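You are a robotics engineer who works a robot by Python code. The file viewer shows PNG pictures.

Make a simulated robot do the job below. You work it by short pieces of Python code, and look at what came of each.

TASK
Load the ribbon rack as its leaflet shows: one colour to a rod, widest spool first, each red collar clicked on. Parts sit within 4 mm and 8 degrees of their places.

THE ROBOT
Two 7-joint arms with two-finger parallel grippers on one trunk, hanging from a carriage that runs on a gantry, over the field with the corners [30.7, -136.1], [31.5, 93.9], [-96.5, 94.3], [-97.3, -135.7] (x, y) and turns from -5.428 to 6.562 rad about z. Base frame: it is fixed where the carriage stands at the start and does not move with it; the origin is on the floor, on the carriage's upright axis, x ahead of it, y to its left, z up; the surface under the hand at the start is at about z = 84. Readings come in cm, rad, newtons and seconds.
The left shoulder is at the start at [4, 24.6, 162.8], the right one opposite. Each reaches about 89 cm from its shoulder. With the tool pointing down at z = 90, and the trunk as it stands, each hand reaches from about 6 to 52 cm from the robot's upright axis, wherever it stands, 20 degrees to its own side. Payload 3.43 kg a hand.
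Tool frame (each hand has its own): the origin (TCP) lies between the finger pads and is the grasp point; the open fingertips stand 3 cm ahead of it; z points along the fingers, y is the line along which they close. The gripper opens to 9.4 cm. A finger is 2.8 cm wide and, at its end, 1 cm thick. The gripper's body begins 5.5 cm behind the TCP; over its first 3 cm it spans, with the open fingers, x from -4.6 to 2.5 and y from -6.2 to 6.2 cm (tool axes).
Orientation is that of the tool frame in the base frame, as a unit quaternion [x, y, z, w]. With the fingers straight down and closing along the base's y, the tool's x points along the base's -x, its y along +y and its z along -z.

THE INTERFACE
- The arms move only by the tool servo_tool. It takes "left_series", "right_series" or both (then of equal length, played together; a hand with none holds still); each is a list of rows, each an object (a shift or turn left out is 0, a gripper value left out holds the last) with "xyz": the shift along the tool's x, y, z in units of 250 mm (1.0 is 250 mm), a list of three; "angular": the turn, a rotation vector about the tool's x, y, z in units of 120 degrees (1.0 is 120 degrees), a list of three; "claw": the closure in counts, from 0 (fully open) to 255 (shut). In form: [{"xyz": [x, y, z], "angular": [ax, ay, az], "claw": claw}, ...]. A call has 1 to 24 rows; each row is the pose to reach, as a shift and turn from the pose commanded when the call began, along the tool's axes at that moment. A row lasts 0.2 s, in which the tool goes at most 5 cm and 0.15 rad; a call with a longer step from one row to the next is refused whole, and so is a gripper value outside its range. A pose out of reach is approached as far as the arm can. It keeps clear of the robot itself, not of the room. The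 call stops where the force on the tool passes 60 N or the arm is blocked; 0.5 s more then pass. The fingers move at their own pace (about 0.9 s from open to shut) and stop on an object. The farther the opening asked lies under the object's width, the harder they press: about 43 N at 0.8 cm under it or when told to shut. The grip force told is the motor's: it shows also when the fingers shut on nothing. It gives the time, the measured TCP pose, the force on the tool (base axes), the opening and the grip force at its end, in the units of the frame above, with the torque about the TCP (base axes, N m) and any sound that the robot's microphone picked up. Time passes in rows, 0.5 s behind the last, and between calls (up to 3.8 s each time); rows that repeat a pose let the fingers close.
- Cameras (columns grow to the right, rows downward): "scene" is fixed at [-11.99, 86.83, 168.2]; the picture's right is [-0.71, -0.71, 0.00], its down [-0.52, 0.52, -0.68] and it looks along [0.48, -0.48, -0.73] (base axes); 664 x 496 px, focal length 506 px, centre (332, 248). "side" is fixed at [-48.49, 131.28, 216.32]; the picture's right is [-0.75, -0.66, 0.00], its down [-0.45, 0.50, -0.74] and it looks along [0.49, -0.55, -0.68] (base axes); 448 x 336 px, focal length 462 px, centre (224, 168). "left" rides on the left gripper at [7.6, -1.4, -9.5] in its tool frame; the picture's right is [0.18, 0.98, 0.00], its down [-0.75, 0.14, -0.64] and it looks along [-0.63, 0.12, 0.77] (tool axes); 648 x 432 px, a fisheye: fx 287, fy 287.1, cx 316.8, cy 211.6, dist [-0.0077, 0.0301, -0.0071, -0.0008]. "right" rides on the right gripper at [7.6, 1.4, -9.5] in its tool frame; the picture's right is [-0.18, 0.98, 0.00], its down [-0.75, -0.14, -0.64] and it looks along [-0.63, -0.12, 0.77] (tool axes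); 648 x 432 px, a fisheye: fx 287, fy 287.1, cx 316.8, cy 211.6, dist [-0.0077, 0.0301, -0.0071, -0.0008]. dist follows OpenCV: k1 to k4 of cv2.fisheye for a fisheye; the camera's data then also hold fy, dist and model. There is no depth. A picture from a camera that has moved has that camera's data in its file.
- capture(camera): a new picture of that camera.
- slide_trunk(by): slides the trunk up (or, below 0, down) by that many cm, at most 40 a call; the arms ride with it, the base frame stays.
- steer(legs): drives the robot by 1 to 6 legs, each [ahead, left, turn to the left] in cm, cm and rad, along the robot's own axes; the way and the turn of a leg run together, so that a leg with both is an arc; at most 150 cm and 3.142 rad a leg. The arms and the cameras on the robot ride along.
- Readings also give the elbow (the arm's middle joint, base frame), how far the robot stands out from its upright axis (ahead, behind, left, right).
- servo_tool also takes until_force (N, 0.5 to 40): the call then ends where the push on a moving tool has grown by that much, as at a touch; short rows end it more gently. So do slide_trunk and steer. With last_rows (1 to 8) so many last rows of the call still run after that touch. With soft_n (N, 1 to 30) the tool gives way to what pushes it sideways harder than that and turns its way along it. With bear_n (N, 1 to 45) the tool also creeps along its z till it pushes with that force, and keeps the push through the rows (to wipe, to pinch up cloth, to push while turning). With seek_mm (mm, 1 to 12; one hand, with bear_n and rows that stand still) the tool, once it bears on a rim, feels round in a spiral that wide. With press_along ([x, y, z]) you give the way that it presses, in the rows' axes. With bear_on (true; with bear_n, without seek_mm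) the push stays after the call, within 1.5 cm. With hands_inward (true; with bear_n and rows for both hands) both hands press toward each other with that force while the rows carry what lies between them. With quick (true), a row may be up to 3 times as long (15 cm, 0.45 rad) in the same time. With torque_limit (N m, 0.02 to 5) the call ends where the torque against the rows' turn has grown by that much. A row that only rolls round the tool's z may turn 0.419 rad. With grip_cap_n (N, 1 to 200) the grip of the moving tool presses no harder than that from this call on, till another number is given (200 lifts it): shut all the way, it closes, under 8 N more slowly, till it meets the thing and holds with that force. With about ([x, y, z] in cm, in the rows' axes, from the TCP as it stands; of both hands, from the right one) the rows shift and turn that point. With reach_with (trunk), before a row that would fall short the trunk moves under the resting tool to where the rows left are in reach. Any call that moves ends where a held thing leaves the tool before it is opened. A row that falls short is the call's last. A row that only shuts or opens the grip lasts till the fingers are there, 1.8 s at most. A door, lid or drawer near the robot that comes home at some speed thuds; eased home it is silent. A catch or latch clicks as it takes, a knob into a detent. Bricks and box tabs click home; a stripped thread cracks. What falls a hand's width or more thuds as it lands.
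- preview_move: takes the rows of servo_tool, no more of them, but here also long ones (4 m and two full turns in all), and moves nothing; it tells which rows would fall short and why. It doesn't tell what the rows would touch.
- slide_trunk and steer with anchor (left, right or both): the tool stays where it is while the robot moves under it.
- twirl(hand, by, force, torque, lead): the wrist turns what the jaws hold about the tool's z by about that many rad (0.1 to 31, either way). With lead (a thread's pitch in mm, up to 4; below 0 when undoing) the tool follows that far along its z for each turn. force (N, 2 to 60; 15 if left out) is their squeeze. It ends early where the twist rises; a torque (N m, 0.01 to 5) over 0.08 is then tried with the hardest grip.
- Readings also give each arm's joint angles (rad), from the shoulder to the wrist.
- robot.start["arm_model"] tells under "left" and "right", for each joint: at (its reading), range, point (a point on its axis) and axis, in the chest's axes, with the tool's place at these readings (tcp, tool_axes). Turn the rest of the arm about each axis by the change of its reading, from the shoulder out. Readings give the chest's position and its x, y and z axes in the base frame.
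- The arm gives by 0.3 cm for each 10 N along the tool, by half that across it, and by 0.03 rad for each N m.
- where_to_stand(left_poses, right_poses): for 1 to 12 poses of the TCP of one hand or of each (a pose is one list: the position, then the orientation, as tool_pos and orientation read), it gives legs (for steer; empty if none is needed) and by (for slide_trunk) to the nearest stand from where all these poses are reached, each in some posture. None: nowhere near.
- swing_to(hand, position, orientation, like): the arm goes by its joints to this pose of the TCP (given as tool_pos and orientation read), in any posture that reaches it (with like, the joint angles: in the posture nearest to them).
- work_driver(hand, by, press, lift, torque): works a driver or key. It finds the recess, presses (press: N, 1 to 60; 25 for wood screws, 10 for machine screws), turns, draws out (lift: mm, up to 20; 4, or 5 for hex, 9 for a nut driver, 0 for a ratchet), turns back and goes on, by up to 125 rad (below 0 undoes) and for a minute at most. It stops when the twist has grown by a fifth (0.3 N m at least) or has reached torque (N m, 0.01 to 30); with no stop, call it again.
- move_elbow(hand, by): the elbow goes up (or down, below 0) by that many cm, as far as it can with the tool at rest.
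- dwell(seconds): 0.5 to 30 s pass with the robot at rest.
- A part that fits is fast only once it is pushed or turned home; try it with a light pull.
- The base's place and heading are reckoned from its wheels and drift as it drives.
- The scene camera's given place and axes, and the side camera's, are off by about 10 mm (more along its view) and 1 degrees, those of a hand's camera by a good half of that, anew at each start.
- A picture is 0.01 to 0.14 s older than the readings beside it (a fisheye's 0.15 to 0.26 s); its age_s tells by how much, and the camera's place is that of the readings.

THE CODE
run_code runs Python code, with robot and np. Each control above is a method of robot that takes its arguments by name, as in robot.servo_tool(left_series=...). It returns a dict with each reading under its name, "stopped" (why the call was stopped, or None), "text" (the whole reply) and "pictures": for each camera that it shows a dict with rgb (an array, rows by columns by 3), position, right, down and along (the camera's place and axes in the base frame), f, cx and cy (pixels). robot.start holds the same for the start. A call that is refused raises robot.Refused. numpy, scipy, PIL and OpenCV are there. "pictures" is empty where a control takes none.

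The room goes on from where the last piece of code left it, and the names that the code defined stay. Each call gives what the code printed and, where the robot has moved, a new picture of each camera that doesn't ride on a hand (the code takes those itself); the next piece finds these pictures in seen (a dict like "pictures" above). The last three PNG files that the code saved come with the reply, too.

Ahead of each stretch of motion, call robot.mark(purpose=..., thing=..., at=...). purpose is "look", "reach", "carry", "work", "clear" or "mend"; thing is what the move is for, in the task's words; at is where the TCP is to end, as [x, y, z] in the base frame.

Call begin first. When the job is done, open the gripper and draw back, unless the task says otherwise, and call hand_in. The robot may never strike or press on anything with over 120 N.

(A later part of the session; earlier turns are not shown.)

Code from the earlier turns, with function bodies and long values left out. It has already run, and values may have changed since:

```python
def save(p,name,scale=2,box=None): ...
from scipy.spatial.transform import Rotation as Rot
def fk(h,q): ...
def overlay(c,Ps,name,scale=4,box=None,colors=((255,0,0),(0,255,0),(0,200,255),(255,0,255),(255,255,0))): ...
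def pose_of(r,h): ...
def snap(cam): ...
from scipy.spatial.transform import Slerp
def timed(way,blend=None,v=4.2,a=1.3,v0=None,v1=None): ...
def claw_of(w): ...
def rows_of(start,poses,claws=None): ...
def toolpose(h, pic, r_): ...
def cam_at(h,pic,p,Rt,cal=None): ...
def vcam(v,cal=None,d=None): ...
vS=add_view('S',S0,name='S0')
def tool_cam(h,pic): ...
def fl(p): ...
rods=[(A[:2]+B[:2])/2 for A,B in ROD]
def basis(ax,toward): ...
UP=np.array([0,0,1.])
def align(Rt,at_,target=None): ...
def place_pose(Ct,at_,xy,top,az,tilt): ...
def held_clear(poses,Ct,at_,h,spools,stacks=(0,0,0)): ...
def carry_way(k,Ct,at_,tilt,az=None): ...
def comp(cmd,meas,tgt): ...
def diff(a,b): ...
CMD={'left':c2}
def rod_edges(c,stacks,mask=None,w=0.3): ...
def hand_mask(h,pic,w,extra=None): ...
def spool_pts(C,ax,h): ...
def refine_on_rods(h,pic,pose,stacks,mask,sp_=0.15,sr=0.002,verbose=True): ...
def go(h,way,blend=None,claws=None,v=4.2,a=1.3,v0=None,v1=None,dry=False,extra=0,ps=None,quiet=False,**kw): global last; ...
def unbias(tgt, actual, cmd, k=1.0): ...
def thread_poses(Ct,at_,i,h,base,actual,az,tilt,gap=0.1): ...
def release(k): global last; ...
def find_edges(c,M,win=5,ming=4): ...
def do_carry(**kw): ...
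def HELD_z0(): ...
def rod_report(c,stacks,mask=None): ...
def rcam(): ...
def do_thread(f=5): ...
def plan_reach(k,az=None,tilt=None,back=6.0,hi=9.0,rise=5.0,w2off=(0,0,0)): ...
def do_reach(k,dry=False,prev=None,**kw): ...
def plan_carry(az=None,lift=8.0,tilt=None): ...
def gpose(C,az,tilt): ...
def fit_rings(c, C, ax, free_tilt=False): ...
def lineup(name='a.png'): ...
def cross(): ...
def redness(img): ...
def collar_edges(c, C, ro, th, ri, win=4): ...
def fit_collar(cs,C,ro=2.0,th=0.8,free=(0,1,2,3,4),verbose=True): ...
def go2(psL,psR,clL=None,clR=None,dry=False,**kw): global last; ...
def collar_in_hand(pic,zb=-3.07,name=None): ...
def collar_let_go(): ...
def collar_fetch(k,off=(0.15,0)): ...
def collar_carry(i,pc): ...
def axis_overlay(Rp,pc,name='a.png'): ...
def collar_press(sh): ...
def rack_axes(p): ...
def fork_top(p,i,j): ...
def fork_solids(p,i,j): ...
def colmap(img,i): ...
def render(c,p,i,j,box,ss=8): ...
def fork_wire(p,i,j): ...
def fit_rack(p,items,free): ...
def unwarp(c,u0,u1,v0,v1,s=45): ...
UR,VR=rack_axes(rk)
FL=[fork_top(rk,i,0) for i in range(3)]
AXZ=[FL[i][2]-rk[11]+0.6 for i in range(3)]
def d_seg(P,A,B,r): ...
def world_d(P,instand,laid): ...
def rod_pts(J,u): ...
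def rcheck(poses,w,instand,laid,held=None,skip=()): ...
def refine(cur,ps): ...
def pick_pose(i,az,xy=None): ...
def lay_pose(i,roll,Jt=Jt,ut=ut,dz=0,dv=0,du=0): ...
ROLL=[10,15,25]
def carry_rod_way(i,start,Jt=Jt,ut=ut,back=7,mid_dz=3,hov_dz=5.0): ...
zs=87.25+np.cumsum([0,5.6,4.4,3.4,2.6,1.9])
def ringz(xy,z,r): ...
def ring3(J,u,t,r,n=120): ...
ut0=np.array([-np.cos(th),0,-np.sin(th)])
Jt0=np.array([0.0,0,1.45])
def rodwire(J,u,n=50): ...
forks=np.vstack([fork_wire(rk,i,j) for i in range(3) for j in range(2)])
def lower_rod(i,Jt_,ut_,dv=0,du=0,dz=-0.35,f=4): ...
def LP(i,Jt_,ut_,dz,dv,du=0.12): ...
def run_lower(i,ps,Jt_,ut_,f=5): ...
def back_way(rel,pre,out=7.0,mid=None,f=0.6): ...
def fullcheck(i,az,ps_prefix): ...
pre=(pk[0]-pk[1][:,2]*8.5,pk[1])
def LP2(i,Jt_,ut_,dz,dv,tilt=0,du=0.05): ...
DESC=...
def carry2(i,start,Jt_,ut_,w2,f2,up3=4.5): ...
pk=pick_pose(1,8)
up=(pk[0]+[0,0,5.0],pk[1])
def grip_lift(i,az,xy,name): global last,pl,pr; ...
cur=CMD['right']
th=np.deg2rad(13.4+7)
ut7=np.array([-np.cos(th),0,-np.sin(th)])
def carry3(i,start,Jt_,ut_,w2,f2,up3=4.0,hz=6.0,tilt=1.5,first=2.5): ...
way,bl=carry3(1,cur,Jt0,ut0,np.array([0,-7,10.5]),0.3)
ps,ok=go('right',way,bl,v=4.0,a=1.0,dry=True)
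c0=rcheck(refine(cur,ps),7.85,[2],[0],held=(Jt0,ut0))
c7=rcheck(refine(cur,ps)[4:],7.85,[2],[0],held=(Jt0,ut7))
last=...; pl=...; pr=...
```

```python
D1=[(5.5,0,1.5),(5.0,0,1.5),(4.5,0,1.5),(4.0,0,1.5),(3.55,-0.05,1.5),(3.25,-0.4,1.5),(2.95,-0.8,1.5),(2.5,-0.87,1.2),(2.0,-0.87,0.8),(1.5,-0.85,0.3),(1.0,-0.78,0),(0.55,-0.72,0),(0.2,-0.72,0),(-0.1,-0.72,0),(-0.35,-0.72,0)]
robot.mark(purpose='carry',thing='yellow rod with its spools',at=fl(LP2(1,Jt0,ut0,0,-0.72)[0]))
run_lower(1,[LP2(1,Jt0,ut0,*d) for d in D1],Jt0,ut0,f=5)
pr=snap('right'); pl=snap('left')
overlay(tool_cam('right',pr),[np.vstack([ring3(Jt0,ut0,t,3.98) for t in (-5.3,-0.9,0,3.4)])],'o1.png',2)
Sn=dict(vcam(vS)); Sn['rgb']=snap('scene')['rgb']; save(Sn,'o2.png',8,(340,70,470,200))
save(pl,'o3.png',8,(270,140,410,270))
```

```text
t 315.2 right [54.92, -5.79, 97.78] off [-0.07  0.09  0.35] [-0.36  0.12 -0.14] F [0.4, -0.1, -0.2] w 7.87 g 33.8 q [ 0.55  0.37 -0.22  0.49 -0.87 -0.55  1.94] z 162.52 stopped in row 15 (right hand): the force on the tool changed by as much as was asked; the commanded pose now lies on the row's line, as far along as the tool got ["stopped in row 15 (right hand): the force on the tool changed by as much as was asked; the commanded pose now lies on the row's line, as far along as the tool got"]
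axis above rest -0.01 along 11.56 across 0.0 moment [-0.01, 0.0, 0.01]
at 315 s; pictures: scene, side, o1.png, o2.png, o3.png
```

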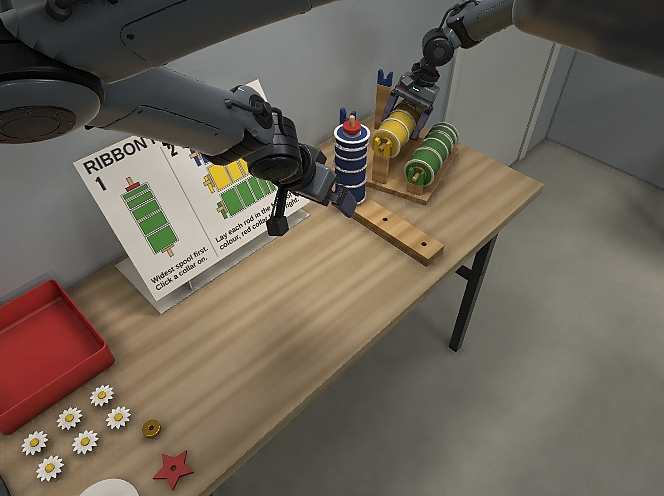

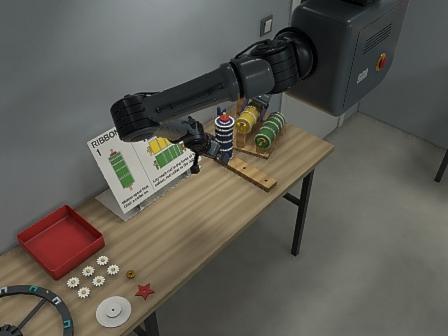

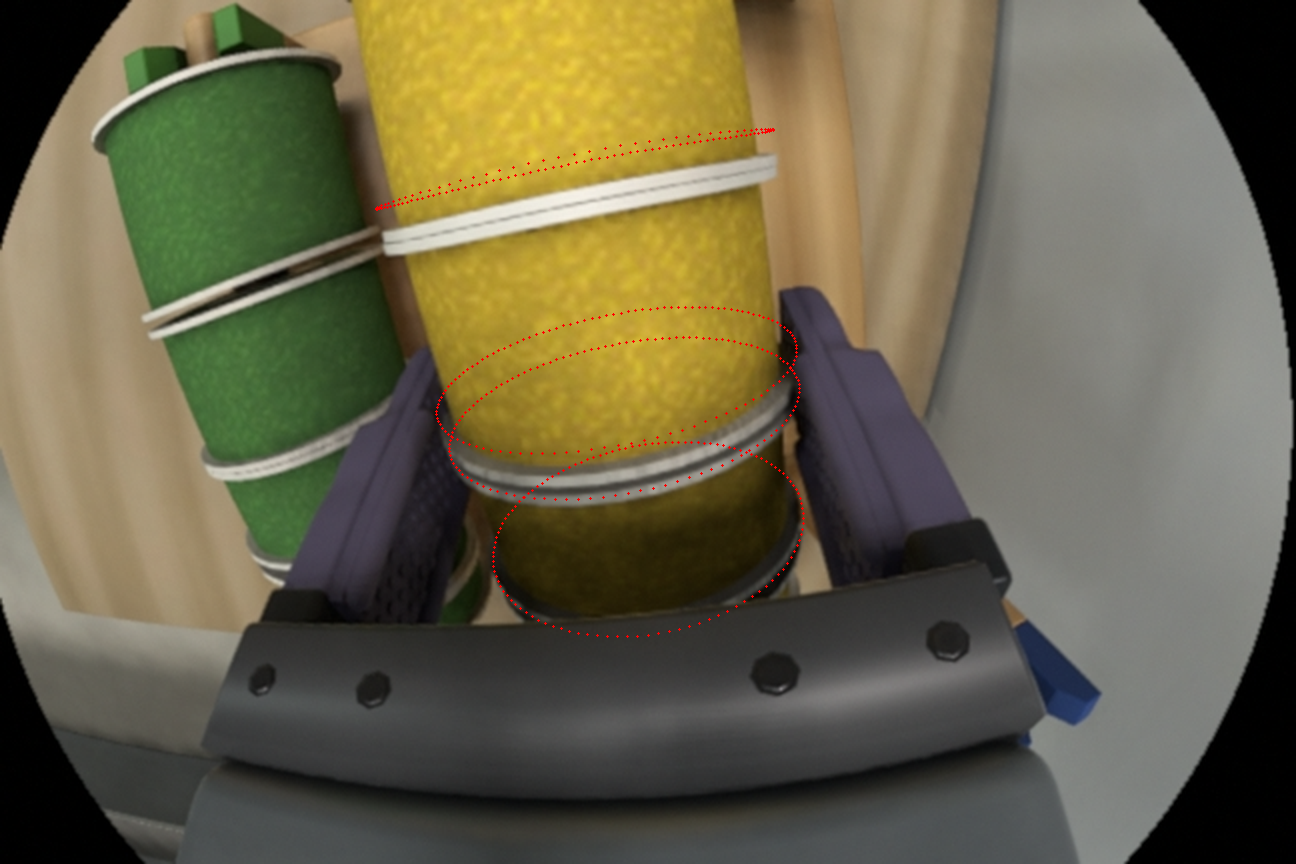

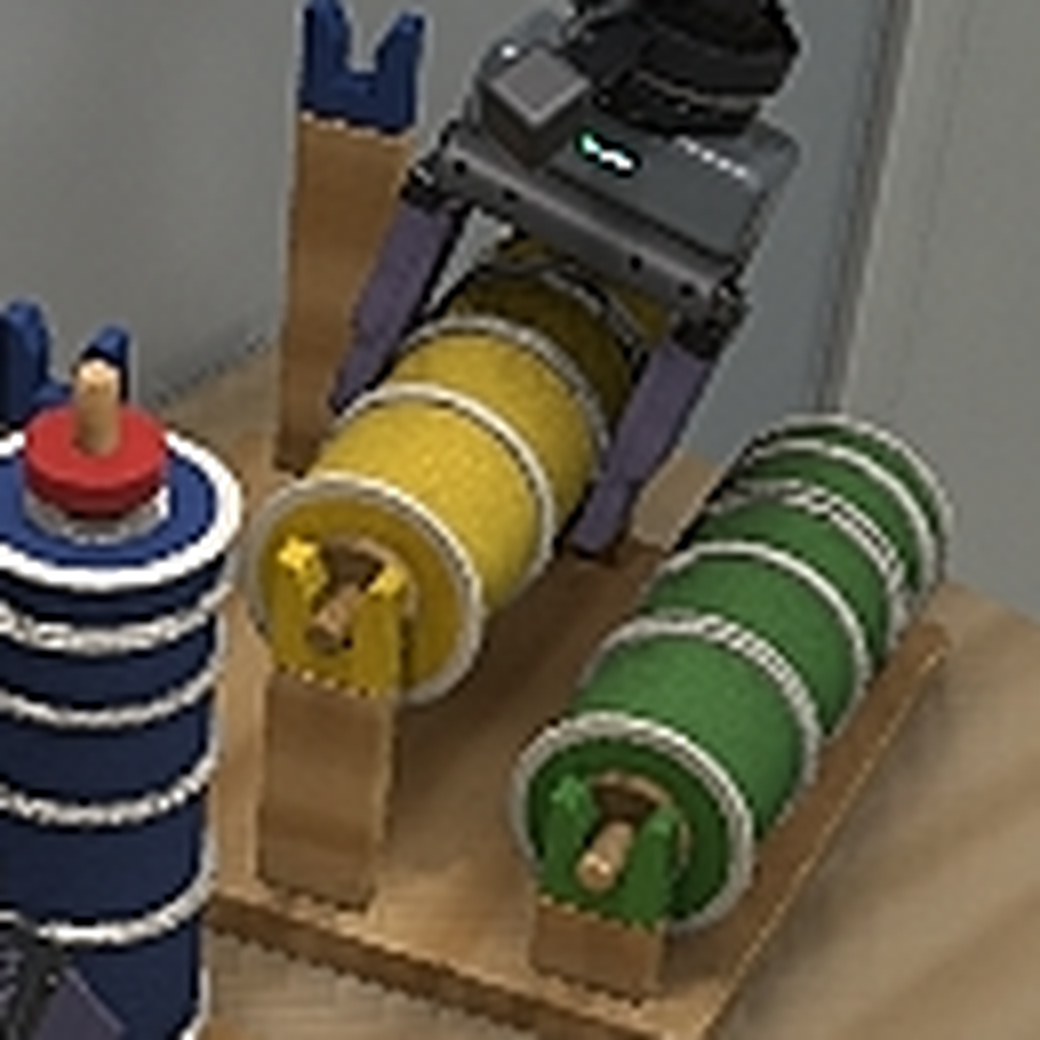

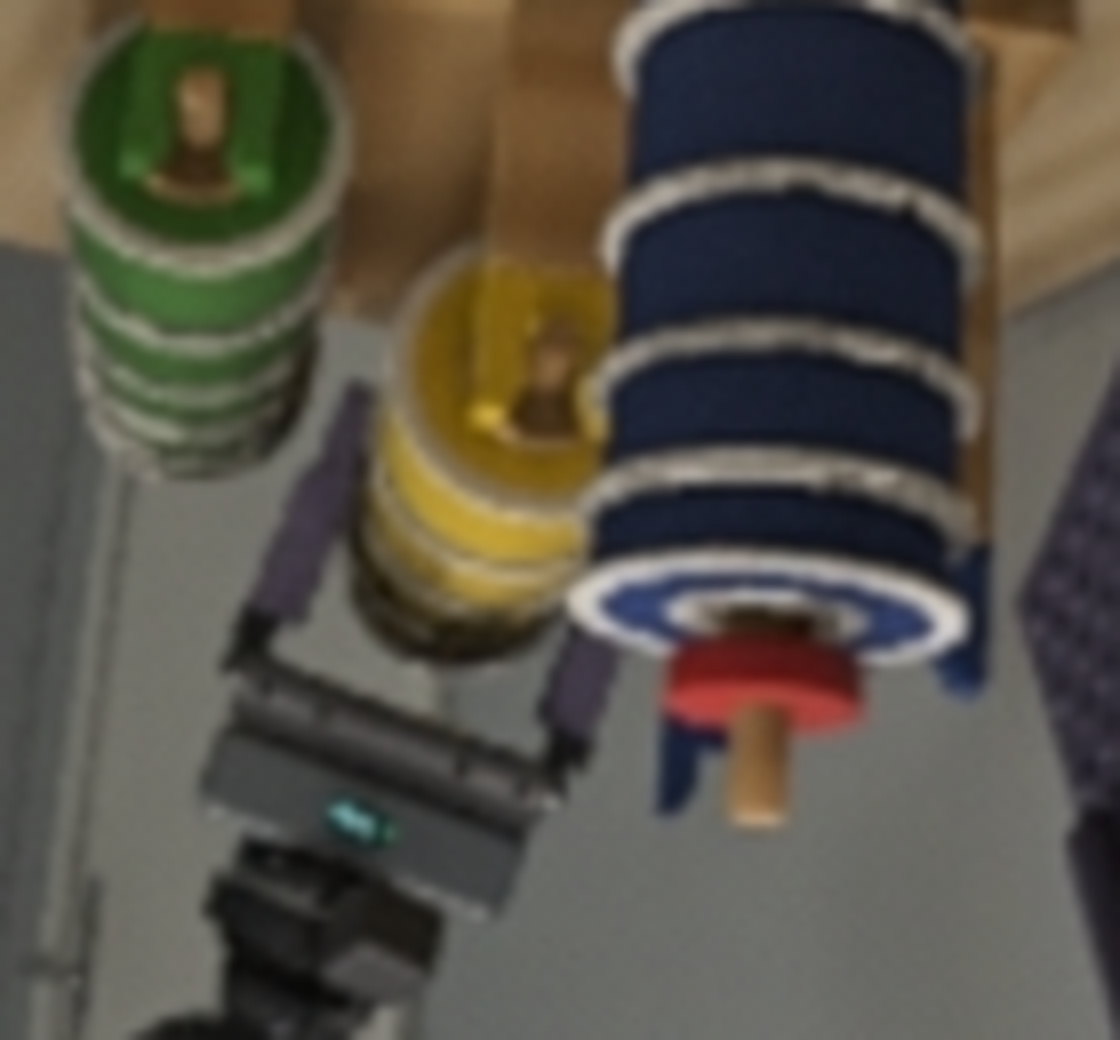

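```python
cur=CMD['right']
def carry_tip(i,start,Jt_,ut_,tips,hz=5.5,tilt=2.5,first=2.5):
    hov=LP2(i,Jt_,ut_,hz,0,tilt); Rm=Slerp([0,1],Rot.from_matrix([start[1],hov[1]])); way=[(start[0]+[0,0,first],start[1])]
    for f,T in tips:
        R_=Rm(f).as_matrix(); way.append((np.array(T,float)-R_@(Jt_-13.85*ut_),R_))
    return way+[hov],[2,8,4]
for az in (0,4,8):
    pk=pick_pose(2,az); pre=(pk[0]-pk[1][:,2]*8.5,pk[1]); up=(pk[0]+[0,0,5.0],pk[1])
    print('az',az,rcheck(refine(pre,timed([pre,pk,up])),9.4,[],[0,1]))
    for tips in ([(0.4,(53.5,15,99)),(0.93,(58.8,11,109.5))],[(0.35,(53.5,14.5,100)),(0.93,(59,10.5,110))]):
        way,bl=carry_tip(2,up,Jt0,ut0,tips); ps=timed([up]+way,bl,4.0,1.0)
        print('  ',len(ps),rcheck(refine(up,ps)[:-8],7.85,[],[0,1],held=(Jt0,ut0)),rcheck(refine(up,ps)[4:-8],7.85,[],[0,1],held=(Jt0,ut7))[:2])
print(np.round([p for p,_ in ps],1))
print(rcheck([LP2(2,Jt0,ut0,*d) for d in DESC],9.4,[],[0,1]))
pk=pick_pose(2,4); pre=(pk[0]-pk[1][:,2]*8.5,pk[1]); up=(pk[0]+[0,0,5.0],pk[1])
way2,bl2=carry_tip(2,up,Jt0,ut0,[(0.35,(53.5,14.5,100)),(0.93,(59,10.5,110))]); ps2=timed([up]+way2,bl2,4.0,1.0)
for mid,f in [((41,8,108),0.7),((42,9,107),0.75),((41,11,106),0.8)]:
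    way,bl=back_way(cur,pre,mid=mid,f=f)
    ps=timed([cur]+way,bl,4.2,1.3)
    _,ok=go('right',None,ps=ps,dry=True)
    print(mid,len(ps),rcheck(refine(cur,ps)[5:],9.4,[2],[0,1]),robot.preview_move(right_series=rows_of(cur,ps[1::2]+[pk,up]+ps2[1::2]+[LP2(2,Jt0,ut0,0,-0.7)]))['text'])
```

```text
az 0 [(3.2, 'h:laid1', 7), (3.8, 'h:stand', 5), (3.9, 'h:fork10', 8), (5.3, 'h:fork20', 13)]
   19 [(-0.2, 'r:fork20', 22), (2.1, 'r:stand', 0), (3.3, 'r:fork10', 13), (3.6, 'h:fork20', 11)] [(-0.5, 'r:fork20', 17), (3.2, 'r:fork10', 9)]
   19 [(0.2, 'r:fork20', 20), (2.1, 'r:stand', 0), (3.5, 'r:fork10', 12), (3.6, 'r:laid1', 10)] [(-0.4, 'r:fork20', 18), (3.3, 'r:fork10', 8)]
az 4 [(2.9, 'h:laid1', 7), (3.7, 'h:fork10', 8), (3.8, 'h:stand', 5), (5.0, 'h:fork20', 13)]
   19 [(-0.1, 'r:fork20', 22), (2.1, 'r:stand', 0), (3.3, 'h:fork20', 11), (3.3, 'r:fork10', 13)] [(-0.4, 'r:fork20', 23), (3.3, 'h:fork20', 7)]
   19 [(0.2, 'r:fork20', 20), (2.1, 'r:stand', 0), (3.5, 'r:fork10', 12), (3.6, 'r:laid1', 10)] [(-0.5, 'r:fork20', 18), (3.4, 'r:fork10', 8)]
az 8 [(2.7, 'h:laid1', 7), (3.5, 'h:fork10', 8), (3.8, 'h:stand', 5), (4.7, 'h:fork20', 11)]
   19 [(-0.1, 'r:fork20', 20), (2.1, 'r:stand', 0), (3.0, 'h:fork20', 11), (3.4, 'r:fork10', 14)] [(-0.5, 'r:fork20', 20), (3.0, 'h:fork20', 7)]
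   19 [(0.2, 'r:fork20', 20), (2.1, 'r:stand', 0), (3.5, 'h:fork20', 8), (3.5, 'r:fork10', 12)] [(-0.5, 'r:fork20', 18), (3.5, 'h:fork20', 4)]
[[ 51.1  16.1 103.4]
 [ 51.4  15.8 105.1]
 [ 52.1  14.7 106.4]
 [ 53.2  13.3 107.9]
 [ 54.3  11.8 109.4]
 [ 55.4  10.3 110.8]
 [ 56.4   8.9 111.8]
 [ 57.4   7.4 112.4]
 [ 58.2   6.  112.7]
 [ 58.9   4.6 112.8]
 [ 59.7   3.2 112.9]
 [ 60.5   1.8 113. ]
 [ 61.2   0.4 113.1]
 [ 62.   -0.9 113.1]
 [ 62.6  -2.1 113. ]
 [ 63.2  -2.9 111.9]
 [ 63.7  -3.5 110.4]
 [ 64.   -3.8 109.2]
 [ 64.1  -3.9 108.7]]
[(0.8, 'h:laid1', 12), (4.7, 'h:fork21', 12), (6.9, 'h:fork11', 12), (7.4, 'h:wall', 0)]
19 rows; every row is in reach
(41, 8, 108) 19 [(2.7, 'h:laid1', 0), (2.8, 'h:stack2', 23), (4.9, 'h:stand', 32), (5.0, 'h:laid0', 0)] every row is in reach
19 rows; every row is in reach
(42, 9, 107) 19 [(2.2, 'h:stack2', 23), (2.7, 'h:laid1', 0), (4.9, 'h:stand', 32), (5.0, 'h:laid0', 0)] every row is in reach
19 rows; every row is in reach
(41, 11, 106) 19 [(2.4, 'h:stack2', 19), (2.7, 'h:laid1', 0), (4.9, 'h:laid0', 9), (4.9, 'h:stand', 32)] every row is in reach
at 315 s; pictures: scene, side
```

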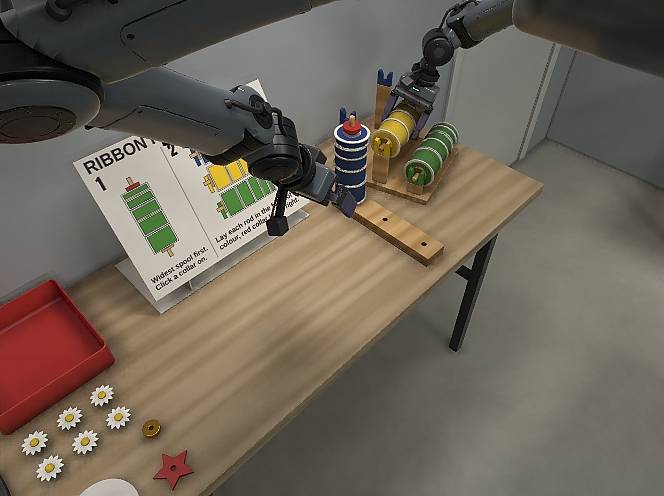

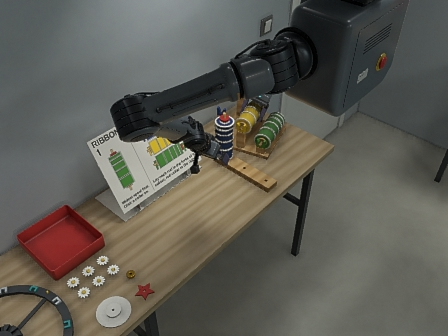

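```python
way,bl=back_way(cur,pre,mid=(41,8,108),f=0.7); ps=timed([cur]+way,bl,4.2,1.3)
robot.mark(purpose='clear',thing='yellow rod with its spools',at=fl(way[0][0]))
go('right',None,ps=[cur],claws={0:claw_of(9.0)})
if last['right_width']>8.7:
    robot.mark(purpose='reach',thing='blue rod with its spools',at=fl(pre[0]))
    go('right',None,ps=ps,claws={5:0})
    last=robot.dwell(seconds=0.5)
    pr=snap('right'); cR=cam_at('right',pr,*toolpose('right',pr,last))
    overlay(cR,[np.vstack([ringz(rods[2],z,3.98) for z in zs]),forks],'o2.png',2)
    overlay(cR,[np.vstack([ringz(rods[2],z,3.98) for z in zs])],'o1.png',4,(210,20,410,290))
pk=pick_pose(2,4); up=(pk[0]+[0,0,5.0],pk[1])
for tips in ([(0.35,(52.5,14.5,101)),(0.93,(57.5,10.5,112))],[(0.4,(52.5,14,103)),(0.95,(58,10,112))],[(0.45,(52.5,14,104)),(0.96,(58.5,10,112.5))]):
    way2,bl2=carry_tip(2,up,Jt0,ut0,tips,hz=5.8); ps2=timed([up]+way2,bl2,4.0,1.0)
    print(len(ps2),rcheck(refine(up,ps2)[:-8],7.85,[],[0,1],held=(Jt0,ut0)),rcheck(refine(up,ps2)[4:-8],7.85,[],[0,1],held=(Jt0,ut7))[:2],robot.preview_move(right_series=rows_of(CMD['right'],[pk,up]+ps2[1::2]+[LP2(2,Jt0,ut0,0,-0.7)]))['text'])
```

```text
t 316.0 right [54.89, -5.81, 97.77] off [-0.03 -0.02 -0.01] [ 0.04 -0.34  0.01] F [0.3, 0.0, 0.9] w 9.0 g 0.0 q [ 0.55  0.37 -0.22  0.49 -0.87 -0.55  1.94] z 162.53  
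t 320.3 right [42.86, 15.58, 99.81] off [-0.03 -0.02  0.16] [ 0.04  0.06 -0.33] F [0.1, -0.2, 0.2] w 9.4 g 0.0 q [ 0.04  0.22 -1.22  0.96  1.02  0.04  0.77] z 162.64  
20 [(1.8, 'r:fork20', 20), (2.1, 'r:stand', 0), (3.6, 'r:laid1', 9), (3.8, 'r:fork10', 12)] [(0.8, 'r:fork20', 17), (3.5, 'r:fork10', 8)] every row is in reach
20 [(2.1, 'r:stand', 0), (2.2, 'r:fork20', 21), (3.5, 'r:laid1', 9), (3.7, 'r:fork10', 11)] [(1.1, 'r:fork20', 20), (3.4, 'r:fork10', 7)] every row is in reach
20 [(2.1, 'r:stand', 0), (2.4, 'r:fork20', 14), (3.5, 'r:laid1', 9), (3.7, 'r:fork10', 10)] [(1.3, 'r:fork20', 19), (3.5, 'r:fork10', 8)] every row is in reach
at 321 s; pictures: scene, side, o2.png, o1.png
```

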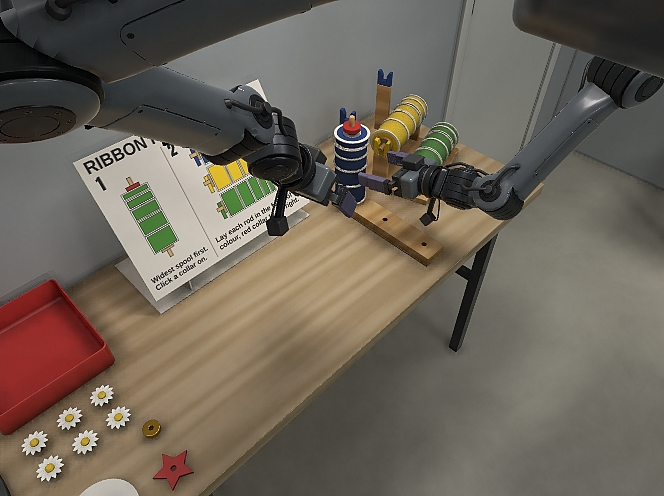

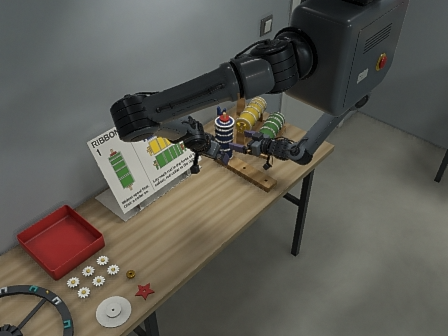

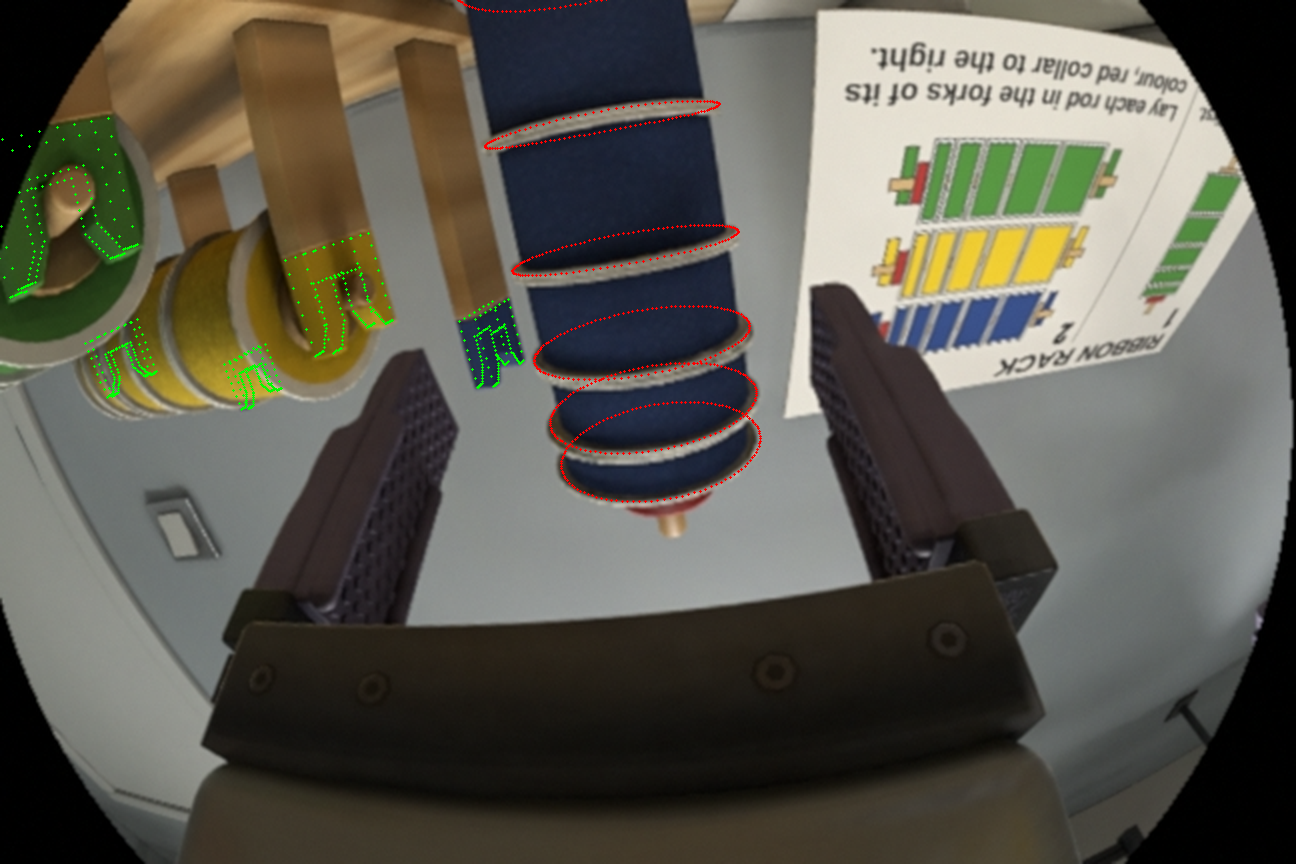

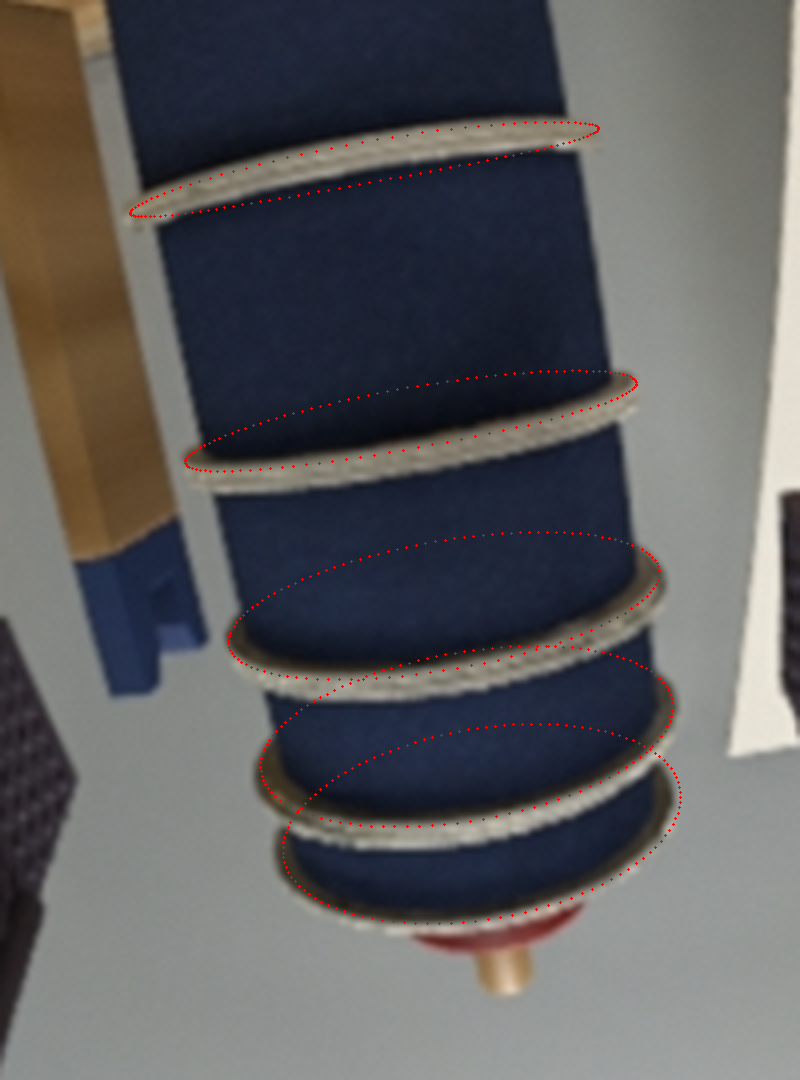

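```python
grip_lift(2,4,(52.47,16.24),'blue rod with its spools')
```

```text
t 322.4 right [51.07, 16.2, 97.68] off [-0.04  0.05  0.09] [ 0.06  0.15 -0.17] F [-0.4, 1.0, 0.3] w 9.4 g 0.1 q [ 0.22 -0.01 -1.07  0.49  0.88  0.22  0.87] z 162.64  
7.84 34.2 [51.07, 16.2, 97.67] [0.1, -1.0, 0.5] [-0.01, 0.04, 0.04]
t 324.8 right [50.96, 16.21, 102.73] off [-0.15  0.06  0.14] [ 0.05  0.22 -0.17] F [0.0, -0.4, -3.0] w 7.83 g 34.0 q [ 0.18  0.22 -1.2   0.97  0.91 -0.06  0.76] z 162.62
at 325 s; pictures: scene, side, o1.png, o3.png
```

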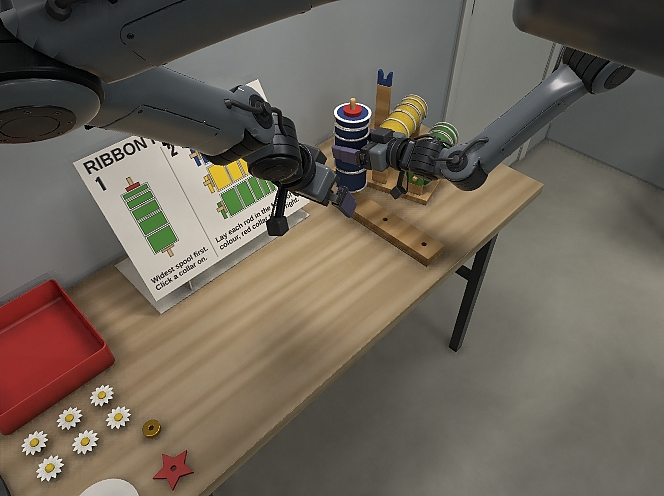

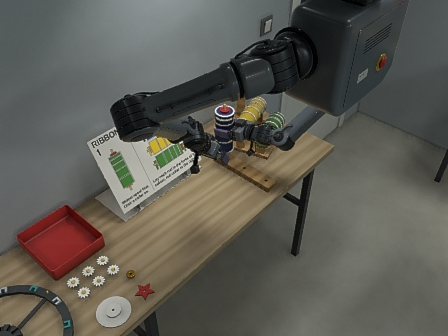

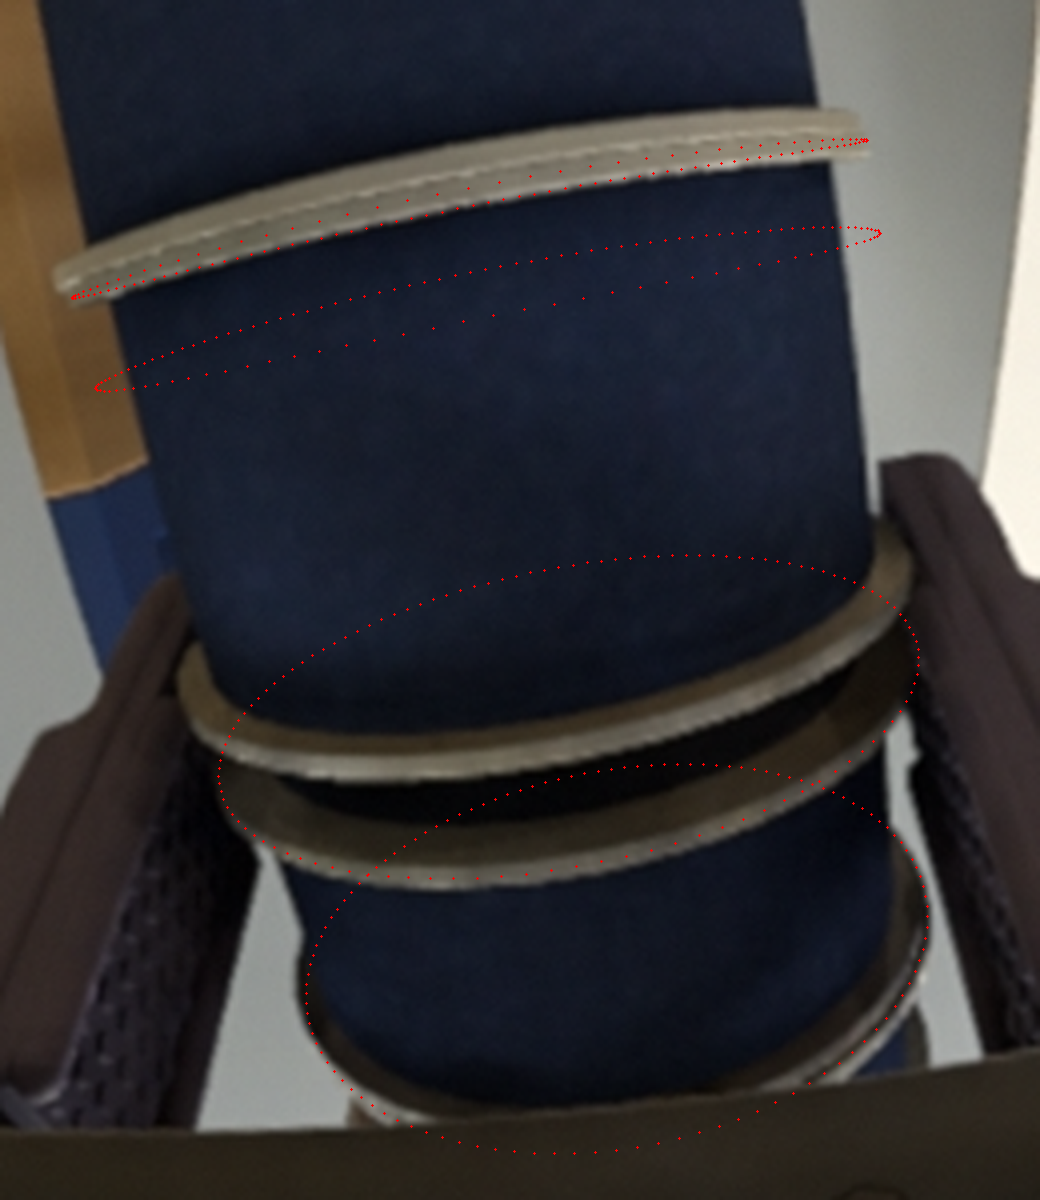

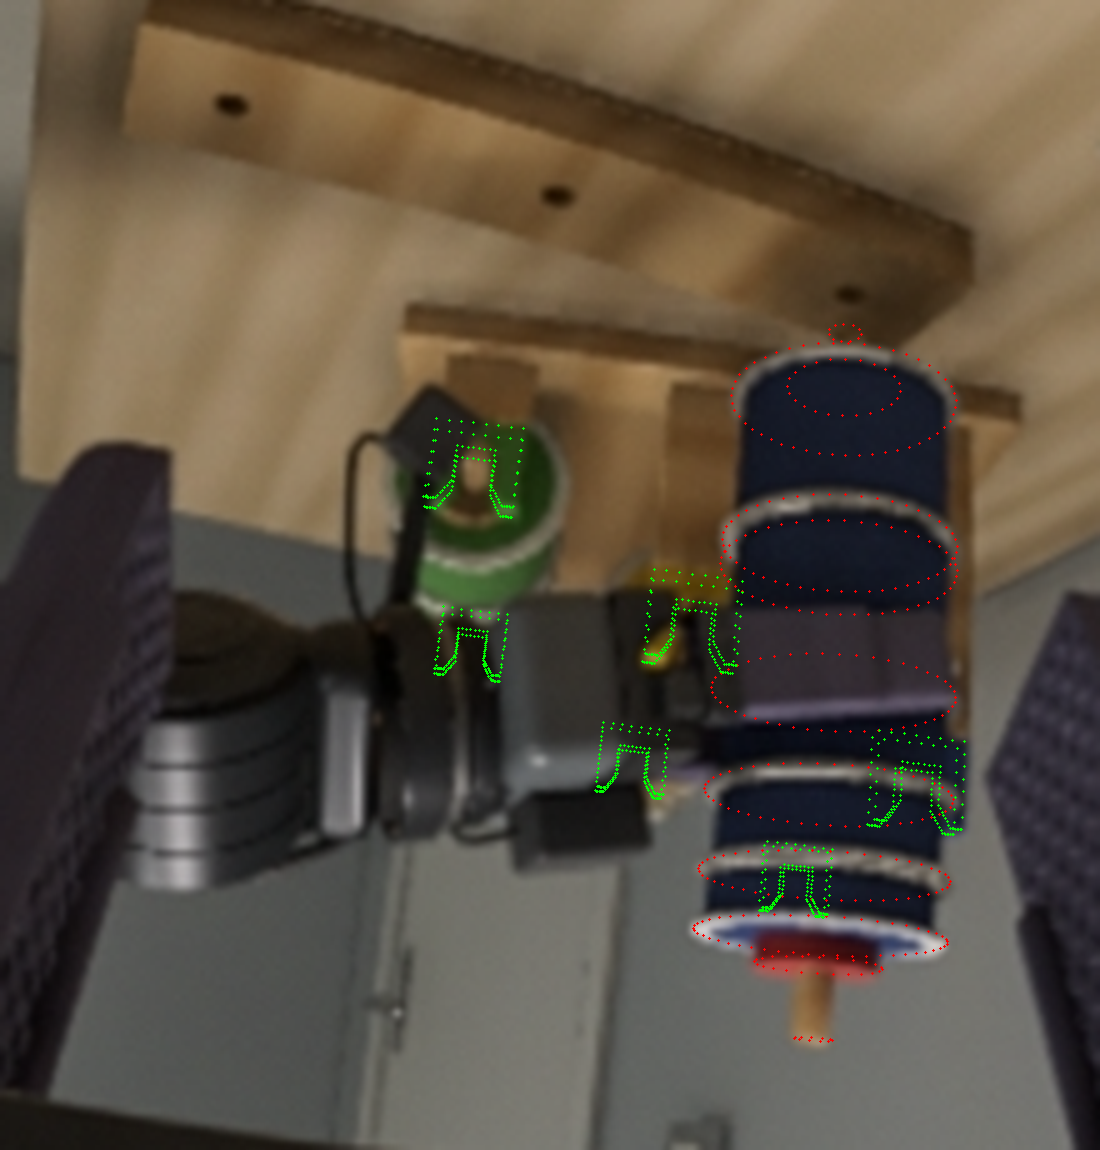

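```python
cur=CMD['right']
way,bl=carry_tip(2,cur,Jt0,ut0,[(0.45,(52.5,14,104)),(0.96,(58.5,10,112.8))],hz=6.0,tilt=1.5)
ps,ok=go('right',way,bl,v=4.0,a=1.0,dry=True)
c0=rcheck(refine(cur,ps),7.85,[],[0,1],held=(Jt0,ut0)); c7=rcheck(refine(cur,ps)[4:],7.85,[],[0,1],held=(Jt0,ut7)); print(c0,c7)
if ok and c0[0][0]>0.7 and c7[0][0]>0.7:
    go('right',None,ps=ps)
    last=robot.dwell(seconds=0.5)
    pr=snap('right'); pl=snap('left')
    overlay(tool_cam('right',pr),[np.vstack([ring3(Jt0,ut0,t,3.98) for t in (-5.3,-0.9,0,3.4)])],'o1.png',2)
    Sn=dict(vcam(vS)); Sn['rgb']=snap('scene')['rgb']
    Pn,Rn_=pose_of(last,'right'); J=Pn+Rn_@Jt0; u=Rn_@ut0
    A0=np.r_[FL[2][:2],AXZ[2]]; print('along',(J-A0)@VR,'across',(J-A0)@UR)
    overlay(Sn,[rodwire(J,u),forks],'o2.png',8,(310,30,440,160))
    cL=cam_at('left',pl,*toolpose('left',pl,last))
    overlay(cL,[rodwire(J,u),forks],'o3.png',9,(320,170,430,280))
```

```text
20 rows; every row is in reach
[(1.0, 'r:fork20', 39), (1.2, 'r:fork21', 39), (2.1, 'r:stand', 0), (3.5, 'r:laid1', 9)] [(0.9, 'r:fork20', 35), (1.5, 'r:fork21', 35), (3.4, 'r:fork10', 8), (3.6, 'r:laid1', 6)]
t 329.2 right [64.05, -3.87, 109.38] off [-0.05  0.02  0.15] [-0.04 -0.13  0.17] F [-0.7, 0.9, -1.7] w 7.83 g 33.3 q [ 0.56  0.3   0.08  0.77 -0.94 -0.8   1.9 ] z 162.61  
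along 12.328176038761855 across -0.030611403005313956
at 330 s; pictures: scene, side, o1.png, o2.png, o3.png
```

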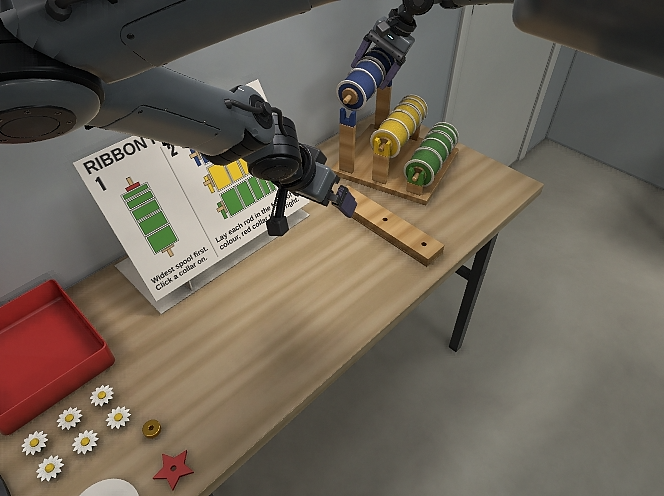

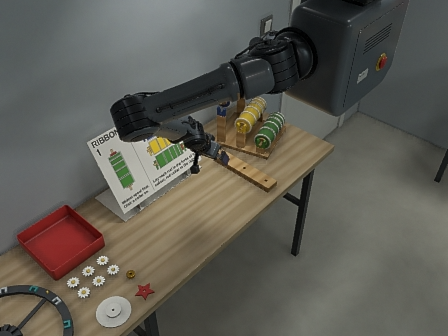

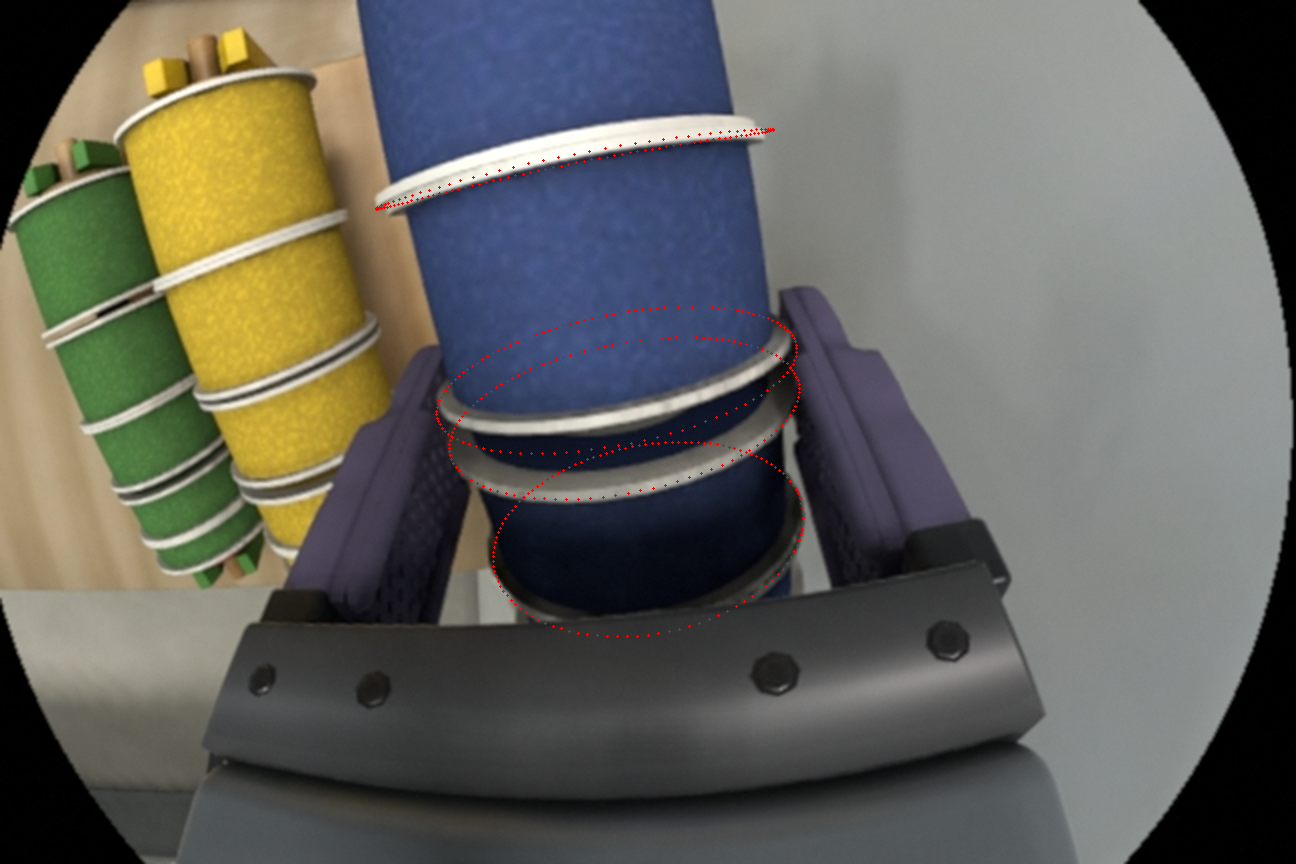

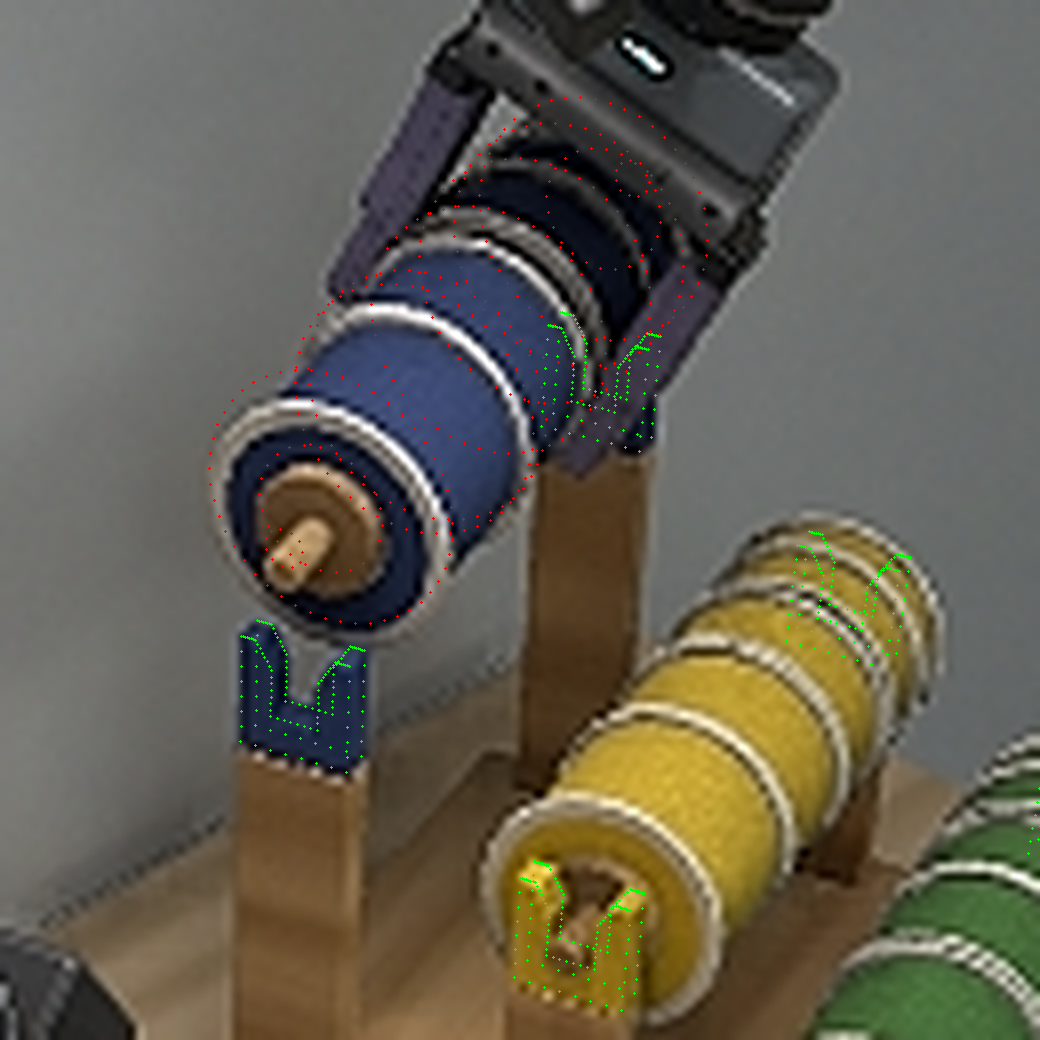

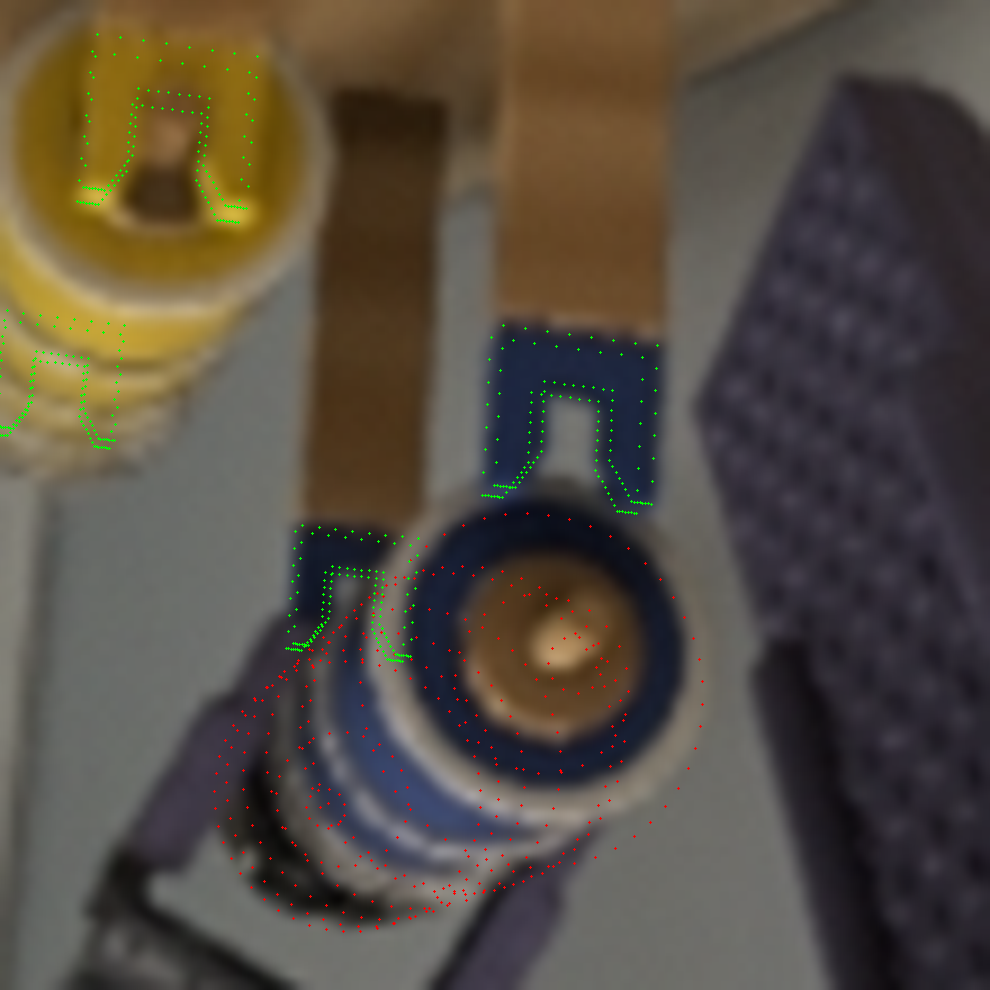

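```python
D2=[(5.5,0.1,1.5),(5.0,0.22,1.5),(4.5,0.25,1.5),(4.0,0.25,1.5),(3.55,0.15,1.5),(3.25,-0.2,1.5),(2.9,-0.55,1.5),(2.45,-0.62,1.2),(1.95,-0.62,0.8),(1.45,-0.6,0.3),(0.95,-0.52,0),(0.5,-0.47,0),(0.15,-0.47,0),(-0.15,-0.47,0),(-0.45,-0.47,0)]
robot.mark(purpose='carry',thing='blue rod with its spools',at=fl(LP2(2,Jt0,ut0,0,-0.47)[0]))
run_lower(2,[LP2(2,Jt0,ut0,*d,du=0.08) for d in D2],Jt0,ut0,f=5)
pr=snap('right'); pl=snap('left')
overlay(tool_cam('right',pr),[np.vstack([ring3(Jt0,ut0,t,3.98) for t in (-5.3,-0.9,0,3.4)])],'o1.png',2)
Sn=dict(vcam(vS)); Sn['rgb']=snap('scene')['rgb']; save(Sn,'o2.png',7,(320,50,470,200))
save(pl,'o3.png',7,(270,130,430,270))
```

```text
t 333.6 right [63.94, -3.55, 103.33] off [-0.07 -0.09  0.56] [ 0.04 -0.28  0.02] F [0.2, 0.3, -0.7] w 7.83 g 33.7 q [ 0.7   0.27  0.05  0.34 -0.74 -0.62  1.61] z 162.61 stopped in row 15 (right hand): the force on the tool changed by as much as was asked; the commanded pose now lies on the row's line, as far along as the tool got ["stopped in row 15 (right hand): the force on the tool changed by as much as was asked; the commanded pose now lies on the row's line, as far along as the tool got"]
axis above rest 0.11 along 11.97 across -0.0 moment [0.01, -0.01, 0.02]
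at 334 s; pictures: scene, side, o1.png, o2.png, o3.png
```

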